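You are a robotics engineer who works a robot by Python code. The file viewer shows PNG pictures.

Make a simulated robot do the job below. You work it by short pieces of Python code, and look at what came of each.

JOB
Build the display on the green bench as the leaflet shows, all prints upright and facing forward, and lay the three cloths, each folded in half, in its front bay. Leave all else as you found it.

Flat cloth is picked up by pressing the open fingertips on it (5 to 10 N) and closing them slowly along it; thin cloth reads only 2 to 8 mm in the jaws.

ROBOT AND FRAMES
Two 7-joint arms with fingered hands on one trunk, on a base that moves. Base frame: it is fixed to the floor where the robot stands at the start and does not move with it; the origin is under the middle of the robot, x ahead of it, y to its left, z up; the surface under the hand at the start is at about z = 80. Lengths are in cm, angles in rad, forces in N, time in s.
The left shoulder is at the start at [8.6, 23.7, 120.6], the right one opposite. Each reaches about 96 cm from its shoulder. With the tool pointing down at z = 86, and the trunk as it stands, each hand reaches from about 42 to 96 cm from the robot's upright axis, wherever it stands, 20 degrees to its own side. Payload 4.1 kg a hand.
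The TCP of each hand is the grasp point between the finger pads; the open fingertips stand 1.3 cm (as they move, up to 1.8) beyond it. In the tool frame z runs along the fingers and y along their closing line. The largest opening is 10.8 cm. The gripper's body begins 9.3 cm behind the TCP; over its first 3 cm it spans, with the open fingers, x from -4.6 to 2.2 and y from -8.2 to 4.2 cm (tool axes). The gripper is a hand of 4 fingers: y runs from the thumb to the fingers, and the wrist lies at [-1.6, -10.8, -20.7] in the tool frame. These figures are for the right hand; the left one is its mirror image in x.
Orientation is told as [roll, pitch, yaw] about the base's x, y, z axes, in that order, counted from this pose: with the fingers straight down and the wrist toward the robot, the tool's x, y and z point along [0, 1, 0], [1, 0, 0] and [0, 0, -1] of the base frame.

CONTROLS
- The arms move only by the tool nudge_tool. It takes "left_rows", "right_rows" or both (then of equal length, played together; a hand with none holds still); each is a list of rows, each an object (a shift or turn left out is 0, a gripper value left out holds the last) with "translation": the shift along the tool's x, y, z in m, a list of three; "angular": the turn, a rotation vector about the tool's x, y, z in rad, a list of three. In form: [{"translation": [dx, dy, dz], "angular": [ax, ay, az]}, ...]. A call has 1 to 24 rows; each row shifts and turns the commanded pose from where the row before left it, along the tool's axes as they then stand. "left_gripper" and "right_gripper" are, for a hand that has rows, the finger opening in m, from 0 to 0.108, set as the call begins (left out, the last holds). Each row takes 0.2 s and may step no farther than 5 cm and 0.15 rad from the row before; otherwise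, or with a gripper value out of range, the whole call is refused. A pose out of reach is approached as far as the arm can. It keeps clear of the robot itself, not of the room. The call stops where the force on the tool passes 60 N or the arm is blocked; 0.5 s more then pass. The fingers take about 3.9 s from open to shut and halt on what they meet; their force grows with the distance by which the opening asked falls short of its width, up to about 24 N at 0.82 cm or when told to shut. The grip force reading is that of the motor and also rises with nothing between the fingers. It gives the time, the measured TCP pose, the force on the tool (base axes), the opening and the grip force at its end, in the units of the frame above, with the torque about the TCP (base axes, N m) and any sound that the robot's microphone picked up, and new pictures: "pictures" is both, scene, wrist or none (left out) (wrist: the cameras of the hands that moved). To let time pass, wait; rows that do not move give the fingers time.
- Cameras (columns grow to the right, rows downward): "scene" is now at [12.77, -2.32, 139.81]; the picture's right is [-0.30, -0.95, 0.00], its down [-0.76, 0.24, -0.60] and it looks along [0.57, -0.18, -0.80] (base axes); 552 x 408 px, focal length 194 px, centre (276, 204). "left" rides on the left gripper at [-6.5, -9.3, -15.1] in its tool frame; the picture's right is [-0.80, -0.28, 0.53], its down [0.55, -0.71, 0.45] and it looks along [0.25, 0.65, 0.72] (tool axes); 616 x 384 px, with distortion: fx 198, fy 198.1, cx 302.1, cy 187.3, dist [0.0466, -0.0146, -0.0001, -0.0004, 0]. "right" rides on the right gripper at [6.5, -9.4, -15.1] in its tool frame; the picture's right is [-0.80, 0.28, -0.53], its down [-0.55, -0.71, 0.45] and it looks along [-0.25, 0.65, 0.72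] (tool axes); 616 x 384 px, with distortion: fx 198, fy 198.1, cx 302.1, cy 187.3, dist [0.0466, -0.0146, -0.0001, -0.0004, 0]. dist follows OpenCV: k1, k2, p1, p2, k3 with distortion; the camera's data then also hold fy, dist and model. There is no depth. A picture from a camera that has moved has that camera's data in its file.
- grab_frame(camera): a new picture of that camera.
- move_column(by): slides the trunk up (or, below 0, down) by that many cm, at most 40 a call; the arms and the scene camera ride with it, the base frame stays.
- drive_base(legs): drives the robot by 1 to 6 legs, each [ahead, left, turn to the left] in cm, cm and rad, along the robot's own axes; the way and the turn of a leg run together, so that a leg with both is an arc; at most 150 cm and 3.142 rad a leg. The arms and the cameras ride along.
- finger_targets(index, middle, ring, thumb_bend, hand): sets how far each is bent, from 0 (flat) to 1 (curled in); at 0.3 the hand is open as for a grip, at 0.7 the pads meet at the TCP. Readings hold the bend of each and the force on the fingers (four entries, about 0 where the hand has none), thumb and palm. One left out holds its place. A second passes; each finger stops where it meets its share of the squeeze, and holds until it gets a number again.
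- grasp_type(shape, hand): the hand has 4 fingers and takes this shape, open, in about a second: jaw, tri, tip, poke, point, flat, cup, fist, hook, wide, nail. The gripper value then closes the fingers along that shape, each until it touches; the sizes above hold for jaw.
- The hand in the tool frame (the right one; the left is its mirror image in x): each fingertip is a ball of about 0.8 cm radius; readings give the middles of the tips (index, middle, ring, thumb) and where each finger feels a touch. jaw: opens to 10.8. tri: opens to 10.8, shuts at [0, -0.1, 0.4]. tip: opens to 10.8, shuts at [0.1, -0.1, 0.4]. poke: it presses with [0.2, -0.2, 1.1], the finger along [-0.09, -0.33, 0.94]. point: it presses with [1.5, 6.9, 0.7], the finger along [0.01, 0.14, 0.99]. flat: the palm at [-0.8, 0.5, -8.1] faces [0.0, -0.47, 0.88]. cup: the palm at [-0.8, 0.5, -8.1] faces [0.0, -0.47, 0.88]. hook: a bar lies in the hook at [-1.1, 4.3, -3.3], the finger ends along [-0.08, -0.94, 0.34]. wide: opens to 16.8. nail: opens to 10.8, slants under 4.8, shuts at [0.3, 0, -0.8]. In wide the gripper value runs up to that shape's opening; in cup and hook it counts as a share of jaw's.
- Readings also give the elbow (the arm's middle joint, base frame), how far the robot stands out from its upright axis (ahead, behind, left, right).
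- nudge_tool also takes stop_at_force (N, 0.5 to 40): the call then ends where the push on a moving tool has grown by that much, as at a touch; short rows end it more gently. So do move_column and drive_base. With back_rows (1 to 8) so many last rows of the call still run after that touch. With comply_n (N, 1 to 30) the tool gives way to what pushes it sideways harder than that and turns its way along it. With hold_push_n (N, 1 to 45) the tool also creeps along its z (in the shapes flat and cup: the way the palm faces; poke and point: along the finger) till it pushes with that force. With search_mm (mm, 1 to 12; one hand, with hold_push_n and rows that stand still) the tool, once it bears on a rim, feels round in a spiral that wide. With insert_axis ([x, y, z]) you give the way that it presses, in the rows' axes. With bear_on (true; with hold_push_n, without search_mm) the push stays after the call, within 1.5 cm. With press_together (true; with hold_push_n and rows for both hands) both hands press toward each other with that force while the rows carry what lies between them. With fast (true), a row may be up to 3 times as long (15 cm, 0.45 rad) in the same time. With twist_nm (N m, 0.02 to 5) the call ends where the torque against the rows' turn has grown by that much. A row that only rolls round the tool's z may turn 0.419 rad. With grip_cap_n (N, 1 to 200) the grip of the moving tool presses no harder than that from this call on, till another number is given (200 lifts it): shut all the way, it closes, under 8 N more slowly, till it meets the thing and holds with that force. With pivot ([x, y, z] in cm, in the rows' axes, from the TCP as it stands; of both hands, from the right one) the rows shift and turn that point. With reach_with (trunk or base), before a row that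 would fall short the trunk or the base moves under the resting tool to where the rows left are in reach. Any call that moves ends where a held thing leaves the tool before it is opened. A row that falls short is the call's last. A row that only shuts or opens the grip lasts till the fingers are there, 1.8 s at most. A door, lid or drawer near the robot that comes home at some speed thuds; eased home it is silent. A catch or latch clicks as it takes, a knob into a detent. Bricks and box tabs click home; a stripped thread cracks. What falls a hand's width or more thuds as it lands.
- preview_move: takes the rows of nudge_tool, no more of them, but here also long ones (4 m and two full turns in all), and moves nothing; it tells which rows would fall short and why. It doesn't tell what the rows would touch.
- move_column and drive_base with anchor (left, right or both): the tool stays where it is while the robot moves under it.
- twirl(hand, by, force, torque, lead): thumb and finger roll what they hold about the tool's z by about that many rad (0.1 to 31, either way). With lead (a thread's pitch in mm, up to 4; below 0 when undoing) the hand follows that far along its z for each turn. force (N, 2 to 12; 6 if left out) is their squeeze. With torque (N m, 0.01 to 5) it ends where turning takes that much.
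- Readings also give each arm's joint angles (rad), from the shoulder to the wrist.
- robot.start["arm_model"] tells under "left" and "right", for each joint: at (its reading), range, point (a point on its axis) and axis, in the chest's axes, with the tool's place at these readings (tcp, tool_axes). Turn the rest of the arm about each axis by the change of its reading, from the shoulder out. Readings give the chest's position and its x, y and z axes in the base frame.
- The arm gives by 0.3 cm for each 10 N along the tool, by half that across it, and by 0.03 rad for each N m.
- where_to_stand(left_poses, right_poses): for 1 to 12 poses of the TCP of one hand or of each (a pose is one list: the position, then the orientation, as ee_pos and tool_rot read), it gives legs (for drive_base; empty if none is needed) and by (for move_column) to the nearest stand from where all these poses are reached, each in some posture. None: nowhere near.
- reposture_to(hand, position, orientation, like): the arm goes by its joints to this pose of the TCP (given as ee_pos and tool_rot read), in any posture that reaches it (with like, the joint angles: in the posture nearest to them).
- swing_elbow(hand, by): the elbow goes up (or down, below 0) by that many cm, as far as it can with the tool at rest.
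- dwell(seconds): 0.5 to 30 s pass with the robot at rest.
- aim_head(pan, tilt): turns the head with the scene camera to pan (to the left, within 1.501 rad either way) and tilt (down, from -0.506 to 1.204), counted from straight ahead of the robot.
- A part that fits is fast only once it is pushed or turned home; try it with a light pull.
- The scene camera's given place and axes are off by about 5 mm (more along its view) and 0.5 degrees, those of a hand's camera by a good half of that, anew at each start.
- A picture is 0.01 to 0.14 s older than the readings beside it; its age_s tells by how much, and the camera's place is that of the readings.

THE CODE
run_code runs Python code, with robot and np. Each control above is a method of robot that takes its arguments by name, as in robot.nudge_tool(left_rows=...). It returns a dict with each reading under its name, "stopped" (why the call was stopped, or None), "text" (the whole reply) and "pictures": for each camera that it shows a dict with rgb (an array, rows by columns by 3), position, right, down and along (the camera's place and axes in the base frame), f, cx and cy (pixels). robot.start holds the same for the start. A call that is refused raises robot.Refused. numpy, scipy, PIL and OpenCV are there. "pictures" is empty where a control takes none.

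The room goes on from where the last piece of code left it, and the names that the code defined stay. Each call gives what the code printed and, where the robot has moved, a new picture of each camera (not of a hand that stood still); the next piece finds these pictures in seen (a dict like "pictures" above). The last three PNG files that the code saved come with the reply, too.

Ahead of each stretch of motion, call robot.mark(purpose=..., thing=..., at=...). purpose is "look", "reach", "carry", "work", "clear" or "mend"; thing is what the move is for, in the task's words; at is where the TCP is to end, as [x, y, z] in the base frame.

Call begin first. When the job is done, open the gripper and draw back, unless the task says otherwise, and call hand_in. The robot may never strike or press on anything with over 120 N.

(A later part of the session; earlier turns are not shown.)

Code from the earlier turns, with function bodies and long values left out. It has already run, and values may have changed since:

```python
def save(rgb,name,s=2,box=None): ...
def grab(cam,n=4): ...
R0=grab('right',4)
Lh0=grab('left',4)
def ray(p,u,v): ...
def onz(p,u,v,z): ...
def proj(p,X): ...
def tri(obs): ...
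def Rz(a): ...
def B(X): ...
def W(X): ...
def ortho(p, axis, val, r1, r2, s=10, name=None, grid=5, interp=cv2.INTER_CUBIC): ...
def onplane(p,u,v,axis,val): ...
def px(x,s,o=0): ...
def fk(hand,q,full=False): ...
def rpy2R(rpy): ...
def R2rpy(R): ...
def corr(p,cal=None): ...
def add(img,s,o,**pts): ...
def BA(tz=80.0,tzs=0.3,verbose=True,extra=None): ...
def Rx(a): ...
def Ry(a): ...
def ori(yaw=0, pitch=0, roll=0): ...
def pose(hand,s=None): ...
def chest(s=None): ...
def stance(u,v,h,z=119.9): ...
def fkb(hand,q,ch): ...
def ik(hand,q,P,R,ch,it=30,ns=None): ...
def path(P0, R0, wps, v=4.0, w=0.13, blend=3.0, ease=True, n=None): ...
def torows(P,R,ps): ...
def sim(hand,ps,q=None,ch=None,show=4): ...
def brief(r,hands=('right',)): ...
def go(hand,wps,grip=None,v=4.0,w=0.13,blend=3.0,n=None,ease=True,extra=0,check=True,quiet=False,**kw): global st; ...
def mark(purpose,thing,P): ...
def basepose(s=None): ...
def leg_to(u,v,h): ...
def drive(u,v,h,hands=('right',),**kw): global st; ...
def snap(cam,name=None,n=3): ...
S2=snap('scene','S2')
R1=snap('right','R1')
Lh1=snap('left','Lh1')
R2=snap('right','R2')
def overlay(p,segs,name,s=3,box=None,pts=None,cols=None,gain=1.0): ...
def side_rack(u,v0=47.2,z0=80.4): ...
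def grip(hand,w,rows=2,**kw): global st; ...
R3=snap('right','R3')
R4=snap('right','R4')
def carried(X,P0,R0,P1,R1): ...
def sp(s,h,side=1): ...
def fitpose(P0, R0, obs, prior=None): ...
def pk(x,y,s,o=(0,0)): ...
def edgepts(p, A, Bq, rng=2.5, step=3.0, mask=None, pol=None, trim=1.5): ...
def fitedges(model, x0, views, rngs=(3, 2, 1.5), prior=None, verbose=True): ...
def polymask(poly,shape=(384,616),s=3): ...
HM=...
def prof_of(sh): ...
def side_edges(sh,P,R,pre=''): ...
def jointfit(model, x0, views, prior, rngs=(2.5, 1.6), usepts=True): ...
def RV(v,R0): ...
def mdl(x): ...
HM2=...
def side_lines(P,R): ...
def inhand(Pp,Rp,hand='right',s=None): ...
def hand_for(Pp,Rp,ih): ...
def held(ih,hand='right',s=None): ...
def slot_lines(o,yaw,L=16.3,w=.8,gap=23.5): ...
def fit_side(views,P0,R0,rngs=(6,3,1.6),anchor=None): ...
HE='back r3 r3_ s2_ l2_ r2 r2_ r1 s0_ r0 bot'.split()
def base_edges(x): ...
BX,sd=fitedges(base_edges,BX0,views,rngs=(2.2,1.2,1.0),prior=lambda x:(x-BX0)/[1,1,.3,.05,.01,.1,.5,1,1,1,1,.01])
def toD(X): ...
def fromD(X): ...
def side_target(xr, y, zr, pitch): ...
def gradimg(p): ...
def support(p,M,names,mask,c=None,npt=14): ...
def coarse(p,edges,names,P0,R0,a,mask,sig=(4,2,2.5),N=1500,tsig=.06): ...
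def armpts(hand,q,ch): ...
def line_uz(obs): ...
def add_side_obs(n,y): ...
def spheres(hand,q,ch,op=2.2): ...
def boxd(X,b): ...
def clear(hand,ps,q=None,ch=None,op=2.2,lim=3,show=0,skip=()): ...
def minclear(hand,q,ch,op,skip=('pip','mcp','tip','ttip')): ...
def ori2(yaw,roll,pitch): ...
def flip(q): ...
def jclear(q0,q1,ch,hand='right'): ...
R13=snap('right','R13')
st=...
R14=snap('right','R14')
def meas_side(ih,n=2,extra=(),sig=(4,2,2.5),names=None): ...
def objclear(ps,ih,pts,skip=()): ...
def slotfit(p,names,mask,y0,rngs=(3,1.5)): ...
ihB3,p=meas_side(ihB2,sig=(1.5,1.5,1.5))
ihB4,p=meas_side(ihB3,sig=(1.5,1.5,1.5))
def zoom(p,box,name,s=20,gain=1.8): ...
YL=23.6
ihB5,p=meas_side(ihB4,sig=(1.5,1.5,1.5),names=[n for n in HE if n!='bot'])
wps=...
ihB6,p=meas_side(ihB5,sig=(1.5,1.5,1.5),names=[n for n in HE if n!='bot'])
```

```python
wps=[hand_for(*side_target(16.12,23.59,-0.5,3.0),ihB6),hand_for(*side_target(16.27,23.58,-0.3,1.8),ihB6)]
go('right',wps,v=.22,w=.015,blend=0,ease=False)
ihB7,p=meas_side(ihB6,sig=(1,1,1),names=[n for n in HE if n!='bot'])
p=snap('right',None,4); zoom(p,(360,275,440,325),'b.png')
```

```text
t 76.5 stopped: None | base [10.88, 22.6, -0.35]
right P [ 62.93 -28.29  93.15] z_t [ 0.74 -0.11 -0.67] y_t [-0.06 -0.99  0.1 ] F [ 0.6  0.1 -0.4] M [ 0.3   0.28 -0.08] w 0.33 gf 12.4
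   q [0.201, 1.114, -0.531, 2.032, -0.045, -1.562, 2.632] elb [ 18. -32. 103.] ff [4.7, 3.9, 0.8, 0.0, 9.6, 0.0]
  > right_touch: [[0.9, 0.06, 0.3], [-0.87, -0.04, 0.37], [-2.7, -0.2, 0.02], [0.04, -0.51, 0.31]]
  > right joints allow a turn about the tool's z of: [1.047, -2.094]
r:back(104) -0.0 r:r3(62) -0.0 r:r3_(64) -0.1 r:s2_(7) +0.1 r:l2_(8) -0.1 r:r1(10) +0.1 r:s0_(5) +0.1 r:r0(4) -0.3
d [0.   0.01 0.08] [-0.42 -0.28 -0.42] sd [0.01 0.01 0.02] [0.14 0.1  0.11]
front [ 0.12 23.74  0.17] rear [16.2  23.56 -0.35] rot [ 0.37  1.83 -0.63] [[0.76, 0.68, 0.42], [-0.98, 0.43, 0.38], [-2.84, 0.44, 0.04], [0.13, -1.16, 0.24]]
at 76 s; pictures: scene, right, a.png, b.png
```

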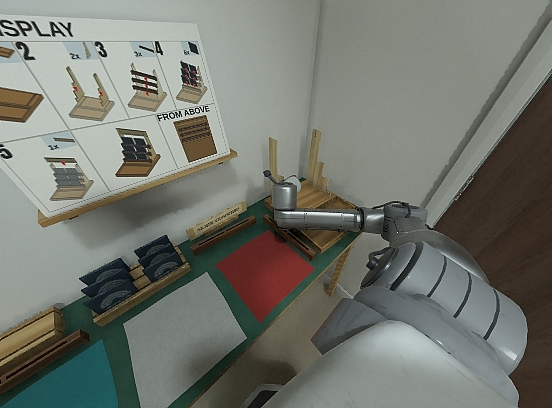

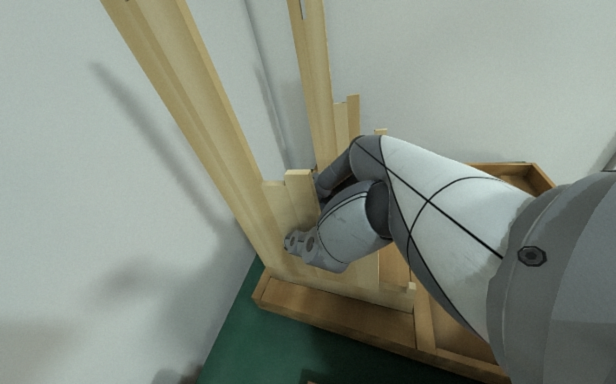

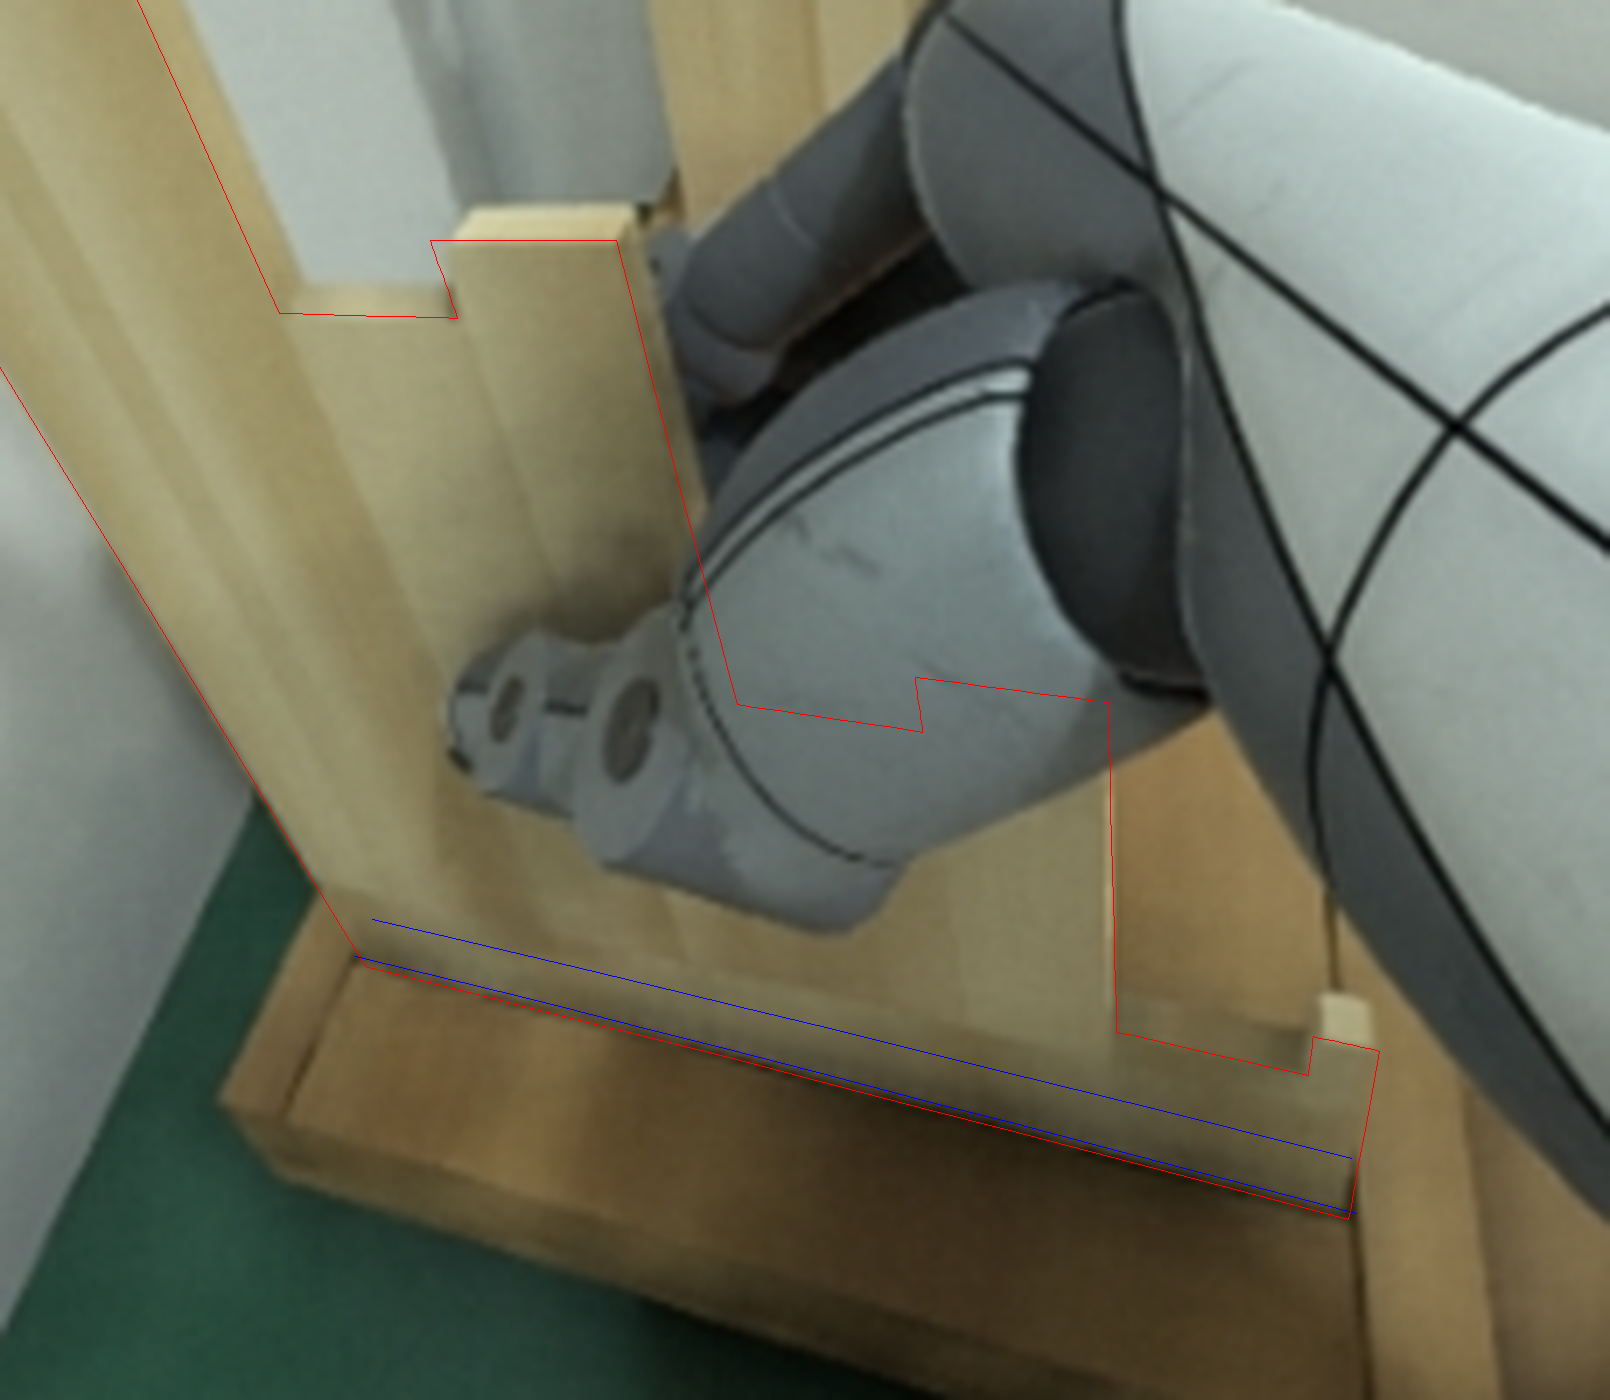

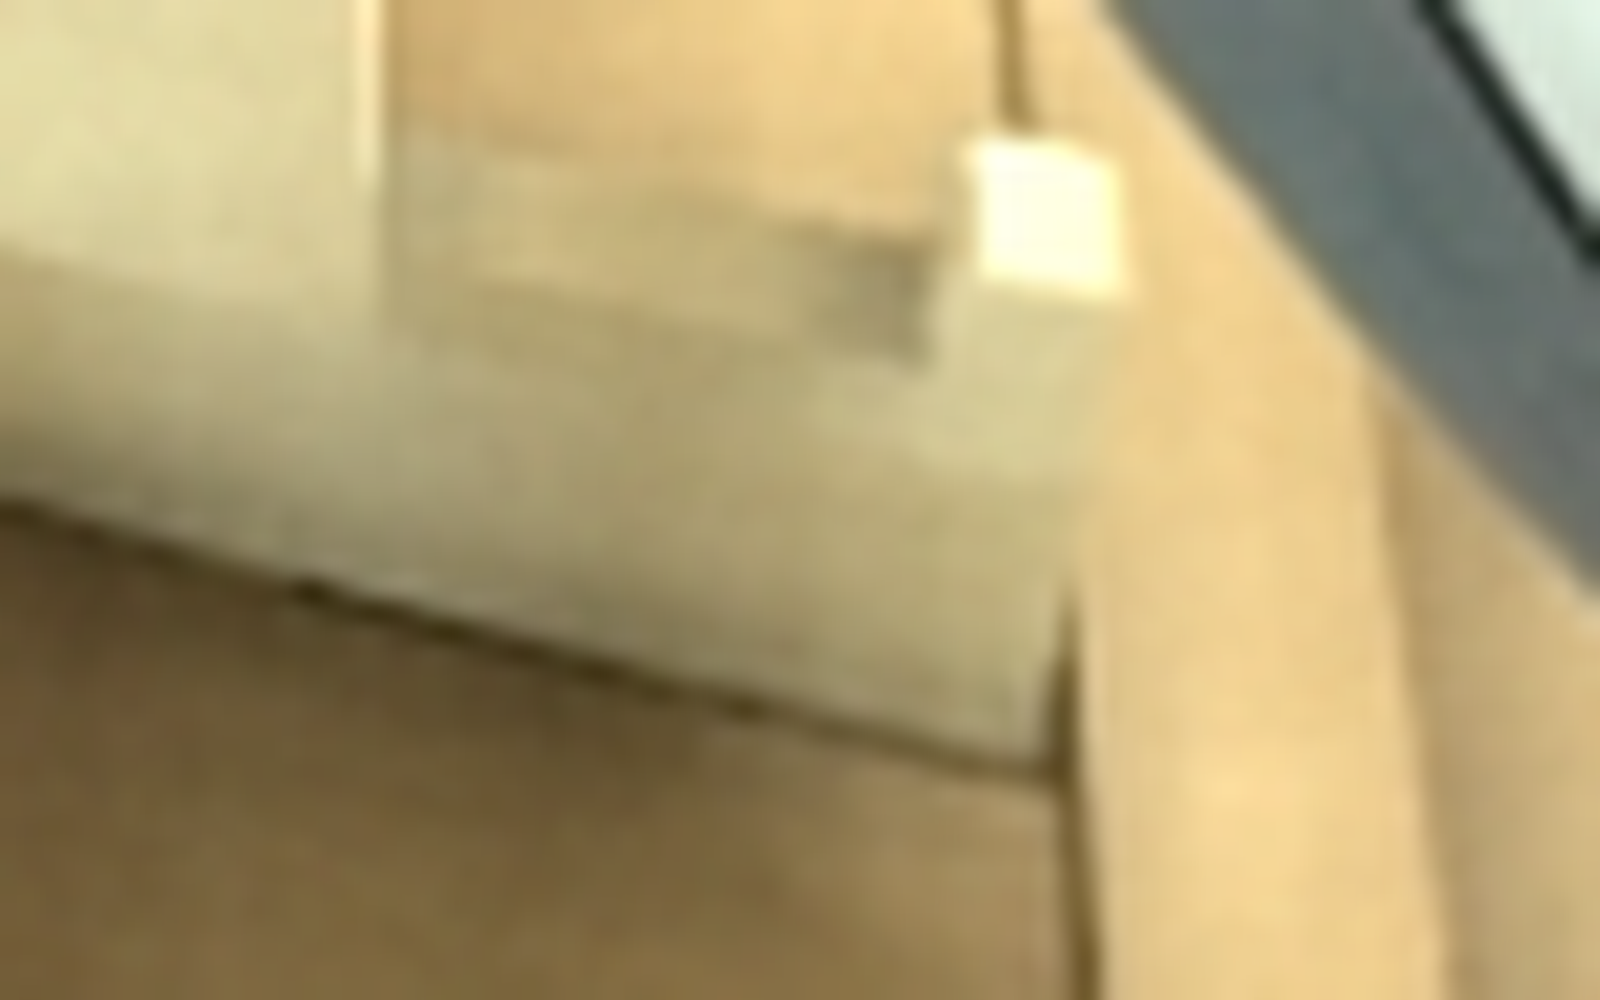

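```python
wps=[hand_for(*side_target(16.23,23.58,-0.9,1.6),ihB7),hand_for(*side_target(16.23,23.6,-1.5,0.3),ihB7),hand_for(*side_target(16.22,23.6,-2.7,0),ihB7)]
go('right',wps,v=.25,w=.015,blend=0,ease=False,stop_at_force=7)
ihB8,p=meas_side(ihB7,sig=(1,1,1),names=[n for n in HE if n!='bot'])
```

```text
t 79.2 stopped: stopped in row 11 (right hand): the force on the tool changed by as much as was asked; the commanded pose now lies on the row's line, as far along as the tool got | base [10.88, 22.6, -0.35]
right P [ 62.64 -28.33  91.29] z_t [ 0.76 -0.11 -0.64] y_t [-0.05 -0.99  0.11] F [-1.8 -0.3  0. ] M [0.37 0.02 0.19] w 0.41 gf 11.8
   q [0.145, 1.045, -0.49, 1.998, -0.141, -1.51, 2.613] elb [ 17. -31. 100.] ff [4.9, 3.9, 1.1, 0.1, 9.8, 0.0]
  > right_touch: [[0.89, 0.15, 0.24], [-0.87, 0.04, 0.3], [-2.72, -0.22, 0.05], [0.0, -0.5, 0.26]]
  > right joints allow a turn about the tool's z of: [1.222, -2.094]
  > stopped in row 11 (right hand): the force on the tool changed by as much as was asked; the commanded pose now lies on the row's line, as far along as the tool got
r:back(102) -0.1 r:r3(60) -0.0 r:r3_(63) -0.1 r:s2_(7) -0.1 r:l2_(8) -0.0 r:r2_(1) +0.9 r:r1(10) +0.2 r:s0_(9) +0.0 r:r0(4) -0.6
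d [-0.02  0.04  0.13] [-1.51 -1.21 -0.54] sd [0.01 0.01 0.02] [0.15 0.11 0.12]
front [ 0.1  23.7  -1.88] rear [16.19 23.63 -1.98] rot [ 0.82  0.37 -0.23] [[0.76, 0.68, 0.42], [-0.98, 0.43, 0.38], [-2.85, 0.42, -0.04], [0.12, -1.09, 0.21]]
at 79 s; pictures: scene, right, a.png
```

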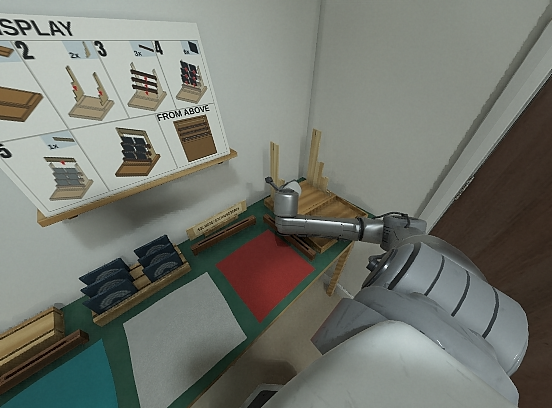

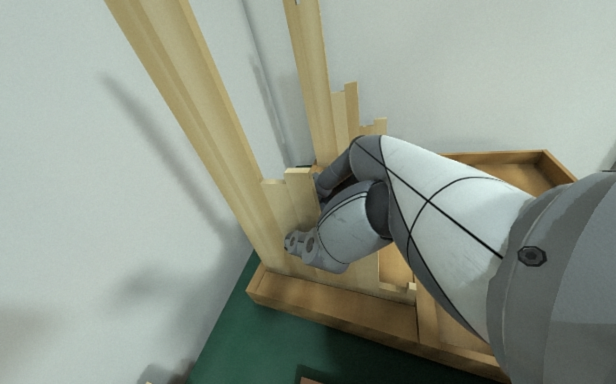

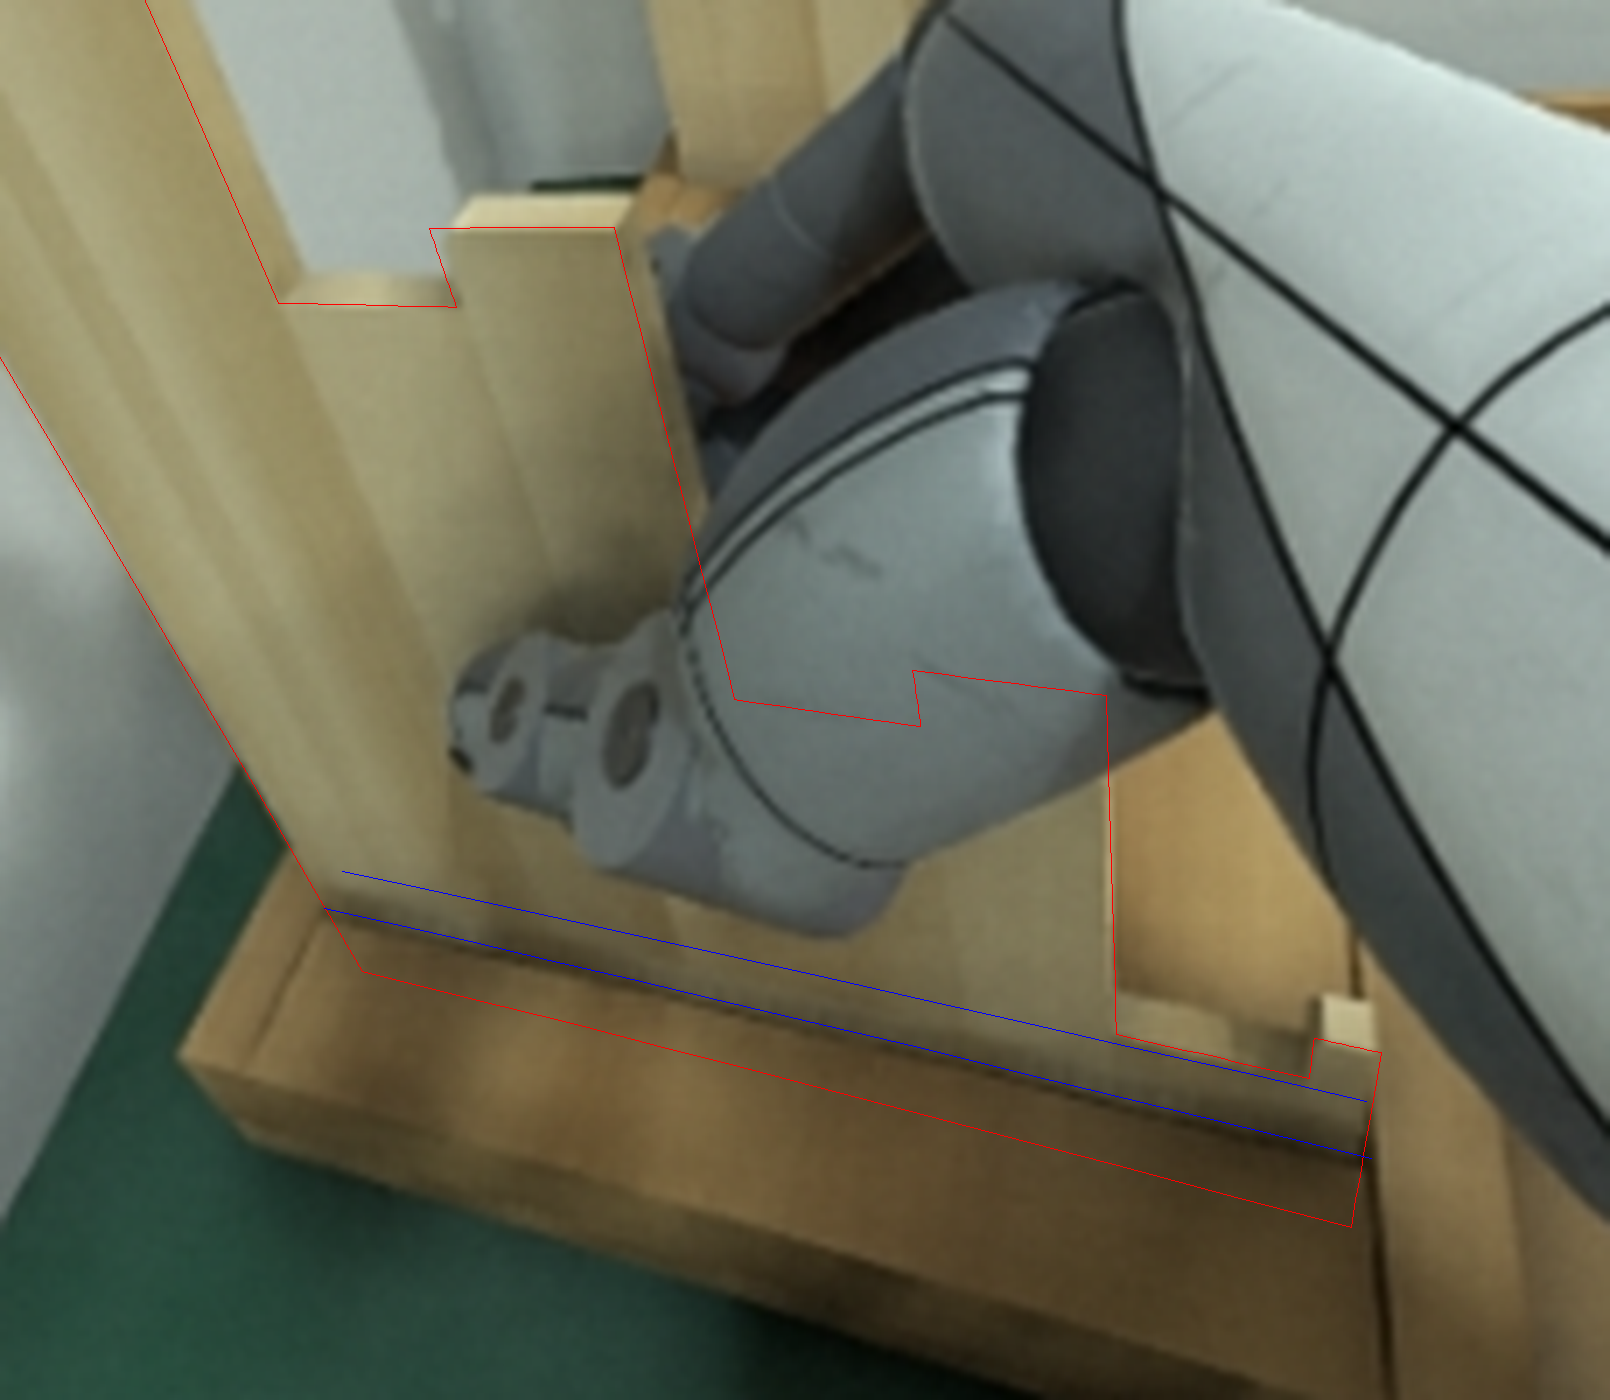

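```python
P,R=pose('right'); mark('clear','second stepped side',P-10*R[:,2])
grip('right',2.4,rows=2)
d_=Rz(BX[3])@np.array([-.72,0,.69])
go('right',[(P+6*d_,R),(P+11*d_+[0,1,0],R)],v=2.5,blend=1.5)
add_side_obs('sL',23.6)
R16=snap('right','R16')
for a,b in (((537,800),(651,805)),((502,853),(626,845)),((1302,1008),(1207,945)),((1316,1120),(1211,1017)),((1287,1130),(1197,1030)),((1187,1008),(1133,948)),((577,833),(683,830))):
    X,e=tri([(corr(R3),*pk(*a,3)),(corr(R4),*pk(*b,3))]); print(B(X),e)
ortho(corr(R14),'u',59.1,(78,86),(43,76),50,'a.png',grid=1); ortho(corr(Lh1),'u',59.1,(78,86),(43,76),50,'b.png',grid=1);ortho(corr(R3),'z',83.0,(56,64),(43,76),50,'c.png',grid=1);
```

```text
t 80.8 stopped: None | base [10.88, 22.6, -0.35]
right P [ 62.69 -28.25  91.29] z_t [ 0.76 -0.11 -0.64] y_t [-0.05 -0.99  0.11] F [-1.1 -0.7  0.4] M [0.25 0.08 0.29] w 2.55 gf 0.2
   q [0.145, 1.044, -0.492, 1.997, -0.143, -1.51, 2.613] elb [ 17. -31. 100.] ff [0.0, 0.1, 0.0, 0.0, 0.0, 0.0]
  > left_mean force: [1.73, -0.18, 0.87]
  > right_mean force: [-1.83, 0.09, 0.4]
  > right joints allow a turn about the tool's z of: [1.222, -2.094]
   tips [[0.85, 1.85, 0.39], [-1.04, 2.01, 0.42], [-2.67, 2.01, -0.04], [-0.08, -2.11, 0.29]]
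t 82.6 stopped: None | base [10.88, 22.6, -0.35]
right P [ 54.65 -26.73  98.92] z_t [ 0.76 -0.11 -0.64] y_t [-0.05 -0.99  0.11] F [-0.8 -1.3  1.2] M [0.45 0.22 0.09] w 2.55 gf 0.2
   q [-0.024, 1.115, -0.29, 2.34, -0.082, -1.707, 2.532] elb [ 12. -33. 102.] ff [0.1, 0.0, 0.0, 0.1, 0.1, 0.0]
  > right joints allow a turn about the tool's z of: [0.524, -3.84]
[60.72 70.46 84.79] [array([-0.1,  0.4]), array([ 0.1, -0.3])]
[58.89 71.29 83.84] [array([-0.1,  0.4]), array([ 0. , -0.3])]
[60.98 44.47 84.13] [array([ 0.1, -0.3]), array([-0.1,  0.2])]
[58.84 44.39 83.73] [array([ 0. , -0.1]), array([-0.,  0.])]
[58.7  44.61 81.78] [array([-0.,  0.]), array([ 0., -0.])]
[60.44 47.03 83.14] [array([ 0.3, -0.3]), array([-0.2,  0.2])]
[60.14 68.46 84.06] [array([-0.1,  0.4]), array([ 0. , -0.3])]
at 83 s; pictures: scene, right, a.png, b.png, c.png
```

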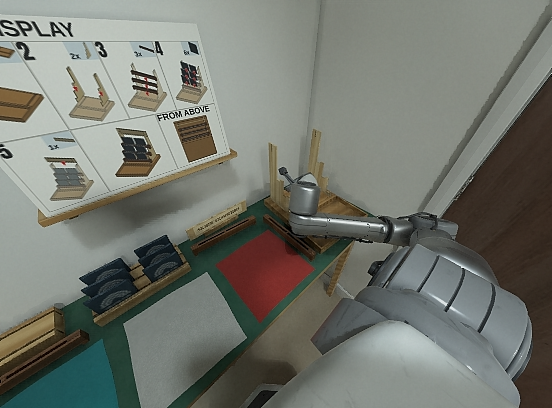

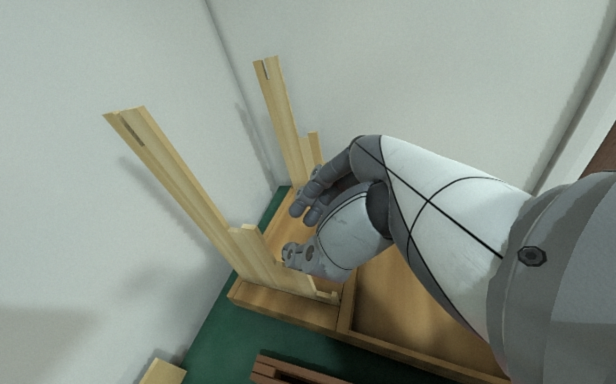

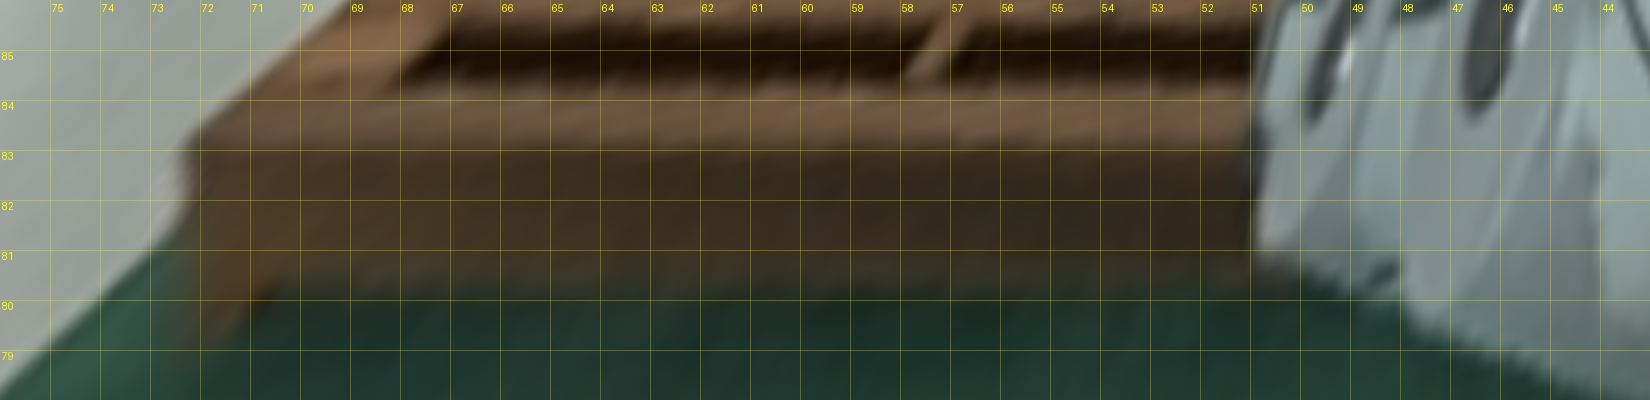

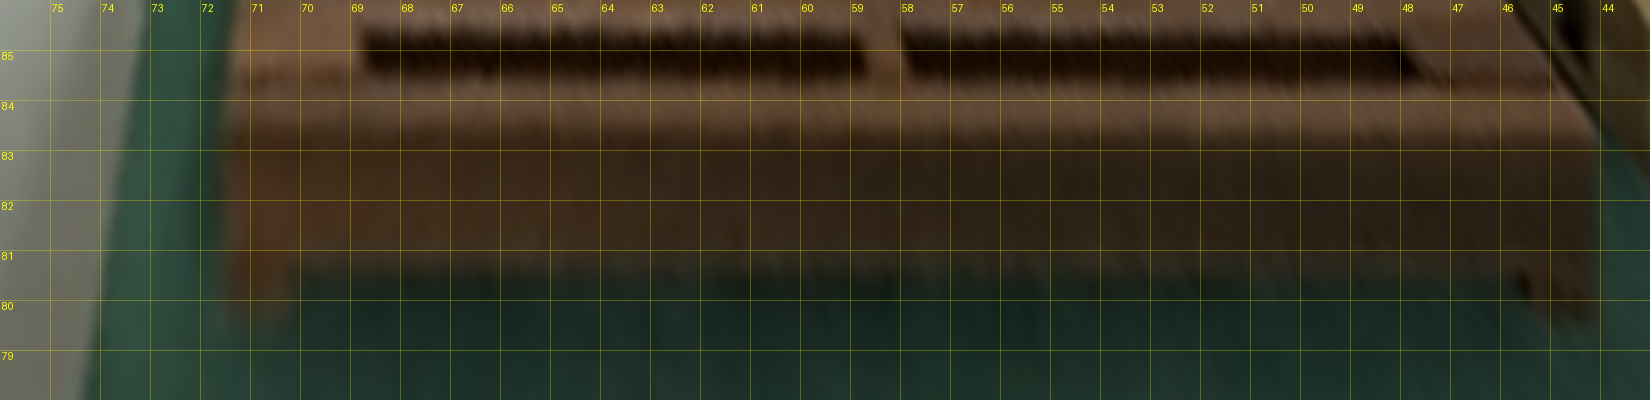

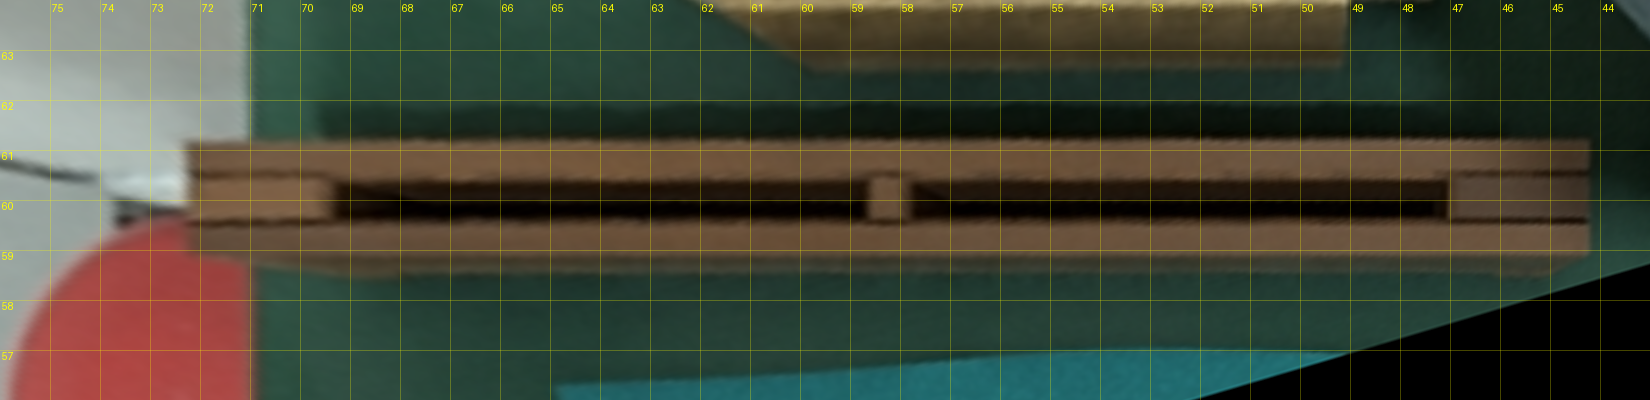

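```python
def rail_edges(sh,P,R,pre=''):
    L,w,hb,hf,lf,sw,sl,dv=sh; f=lambda x,y,z:P+R@np.array([x,y,z]); M={}
    for s,n in ((-1,'f'),(1,'b')):
        M['top'+n]=(f(s*w/2,-L/2,0),f(s*w/2,L/2,0)); M['bot'+n]=(f(s*w/2,-L/2+lf,-hb),f(s*w/2,L/2-lf,-hb))
        for t,m in ((1,'L'),(-1,'R')):
            M['slot'+n+m]=(f(s*sw/2,t*dv/2,0),f(s*sw/2,t*(dv/2+sl),0))
            M['foot'+n+m]=(f(s*w/2,t*L/2,-hb-hf),f(s*w/2,t*(L/2-lf),-hb-hf)); M['v'+n+m]=(f(s*w/2,t*L/2,0),f(s*w/2,t*L/2,-hb-hf)); M['vi'+n+m]=(f(s*w/2,t*(L/2-lf),-hb),f(s*w/2,t*(L/2-lf),-hb-hf))
            M['top'+n+m]=(f(s*w/2,0,0),f(s*w/2,t*L/2,0)); M['bot'+n+m]=(f(s*w/2,0,-hb),f(s*w/2,t*(L/2-lf),-hb))
    for t,m in ((1,'L'),(-1,'R')):
        M['end'+m]=(f(-w/2,t*L/2,0),f(w/2,t*L/2,0)); M['endb'+m]=(f(-w/2,t*L/2,-hb-hf),f(w/2,t*L/2,-hb-hf))
        M['so'+m]=(f(-sw/2,t*(dv/2+sl),0),f(sw/2,t*(dv/2+sl),0)); M['si'+m]=(f(-sw/2,t*dv/2,0),f(sw/2,t*dv/2,0))
    return {pre+k:v for k,v in M.items()}
def rail_lines(P,R): return [list(v) for k,v in rail_edges(RS,P,R).items() if k not in('topfL','topfR','topbL','topbR','botfL','botfR','botbL','botbR','botb')]
RS0=np.array([27.2,2.15,2.8,.9,1.25,.85,10.45,.75])
def m(x): return rail_edges(x[:8],np.array([x[8],x[9],x[10]]),Rz(x[11]))
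tp='topb botf endL endR slotfL slotfR slotbL slotbR soL soR siL siR'.split()
views=[(R3,tp+['topf'],HM,.3),(R2,tp+['topf'],HM2,.3),(R4,'botf endL endR slotfL slotfR slotbL slotbR'.split(),HM,.3),(R14,'topb topf botf endL slotfL slotbL vfL footfL'.split(),HM2,.3),(Lh1,'topf botf endL slotfL slotfR slotbL slotbR vfR footfL footfR vifL'.split(),None,.4),(Lh0,'topf botf endR slotfR slotbR vfR footfR'.split(),None,.4),(R13,'topb topf botf endL endR'.split(),None,.4)]
x,sd=fitedges(m,np.r_[RS0,59.9,57.85,83.7,0],views,rngs=(3,1.5,1.2),prior=lambda x:np.r_[(x[:8]-RS0)/.2,(x[10]-x[2]-x[3]-80)/.1])
print(x,sd); RS=x[:8]; PA=x[8:11]; RA=Rz(x[11])
overlay(R3,rail_lines(PA,RA),'a.png',6,(150,250,450,384),gain=1.6)
overlay(Lh1,rail_lines(PA,RA),'b.png',10,(335,90,505,210),gain=1.6)
print('C',onplane(corr(R1),*pk(305,1045,10,(295,245)),'z',83.7),onplane(corr(S2),*pk(285,620,10,(385,205)),'z',83.7),onplane(corr(S2),*pk(128,342,10,(385,205)),'z',83.7),onplane(corr(S2),*pk(475,982,10,(385,205)),'z',83.7))
print('B',onplane(corr(R1),*pk(829,651,3),'z',83.7),onplane(corr(R1),*pk(699,554,3),'z',83.7),onplane(corr(R0),*pk(786,658,3),'z',83.7),onplane(corr(R0),*pk(689,529,3),'z',83.7))
```

```text
r:topb(88) -0.4 r:botf(78) -0.1 r:endL(6) +0.1 r:endR(11) -0.0 r:slotfL(28) +0.2 r:slotfR(36) -0.2 r:slotbL(27) +0.2 r:slotbR(40) -0.3 r:soL(2) -0.3 r:soR(4) +0.0 r:siL(3) -0.1 r:siR(3) -0.3 r:topf(93) -0.2 r:topb(61) -0.4 r:botf(51) -0.2 r:endL(5) +0.2 r:endR(8) +0.1 r:slotfL(21) +0.2 r:slotfR(28) -0.3 r:slotbL(20) +0.1 r:slotbR(27) -0.1 r:soL(2) -0.0 r:soR(2) -0.6 r:siL(2) -0.2 r:siR(2) -0.1 r:topf(64) -0.2 r:botf(56) -0.2 r:endL(5) -0.2 r:endR(7) -0.1 r:slotfL(21) -0.0 r:slotfR(28) +0.0 r:slotbL(21) -0.1 r:slotbR(28) +0.1 r:topb(31) -0.1 r:topf(32) -0.0 r:botf(29) +0.3 r:endL(4) +0.5 r:slotfL(16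) +0.3 r:slotbL(16) +0.4 r:vfL(4) -0.2 r:footfL(2) -0.1 l:topf(56) -0.5 l:botf(48) -0.2 l:endL(3) +0.1 l:slotfL(19) -0.4 l:slotfR(23) +0.1 l:slotbL(19) +0.0 l:slotbR(23) -0.2 l:vfR(5) +0.0 l:footfL(2) +0.4 l:footfR(2) -0.1 l:topf(36) -0.1 l:botf(31) -0.1 l:endR(3) +0.4 l:slotfR(15) -0.0 l:slotbR(15) -0.2 l:vfR(2) -0.3 l:footfR(2) +0.0 r:topb(31) -0.1 r:topf(32) +0.1 r:botf(29) +0.3 r:endL(3) +0.3 r:endR(3) +0.7
[27.1   2.22  2.74  0.89  1.25  0.78 10.42  0.78 59.87 57.94 83.75  0.  ] [0.02 0.01 0.03 0.07 0.2  0.01 0.02 0.03 0.   0.01 0.02 0.  ]
C [ 48.31 -18.73  83.7 ] [ 48.33 -18.74  83.7 ] [ 59.2  -18.54  83.7 ] [ 37.39 -18.55  83.7 ]
B [64.84 -1.13 83.7 ] [65.86  9.49 83.7 ] [64.95 -1.07 83.7 ] [65.68  9.48 83.7 ]
at 83 s; pictures: a.png, b.png
```

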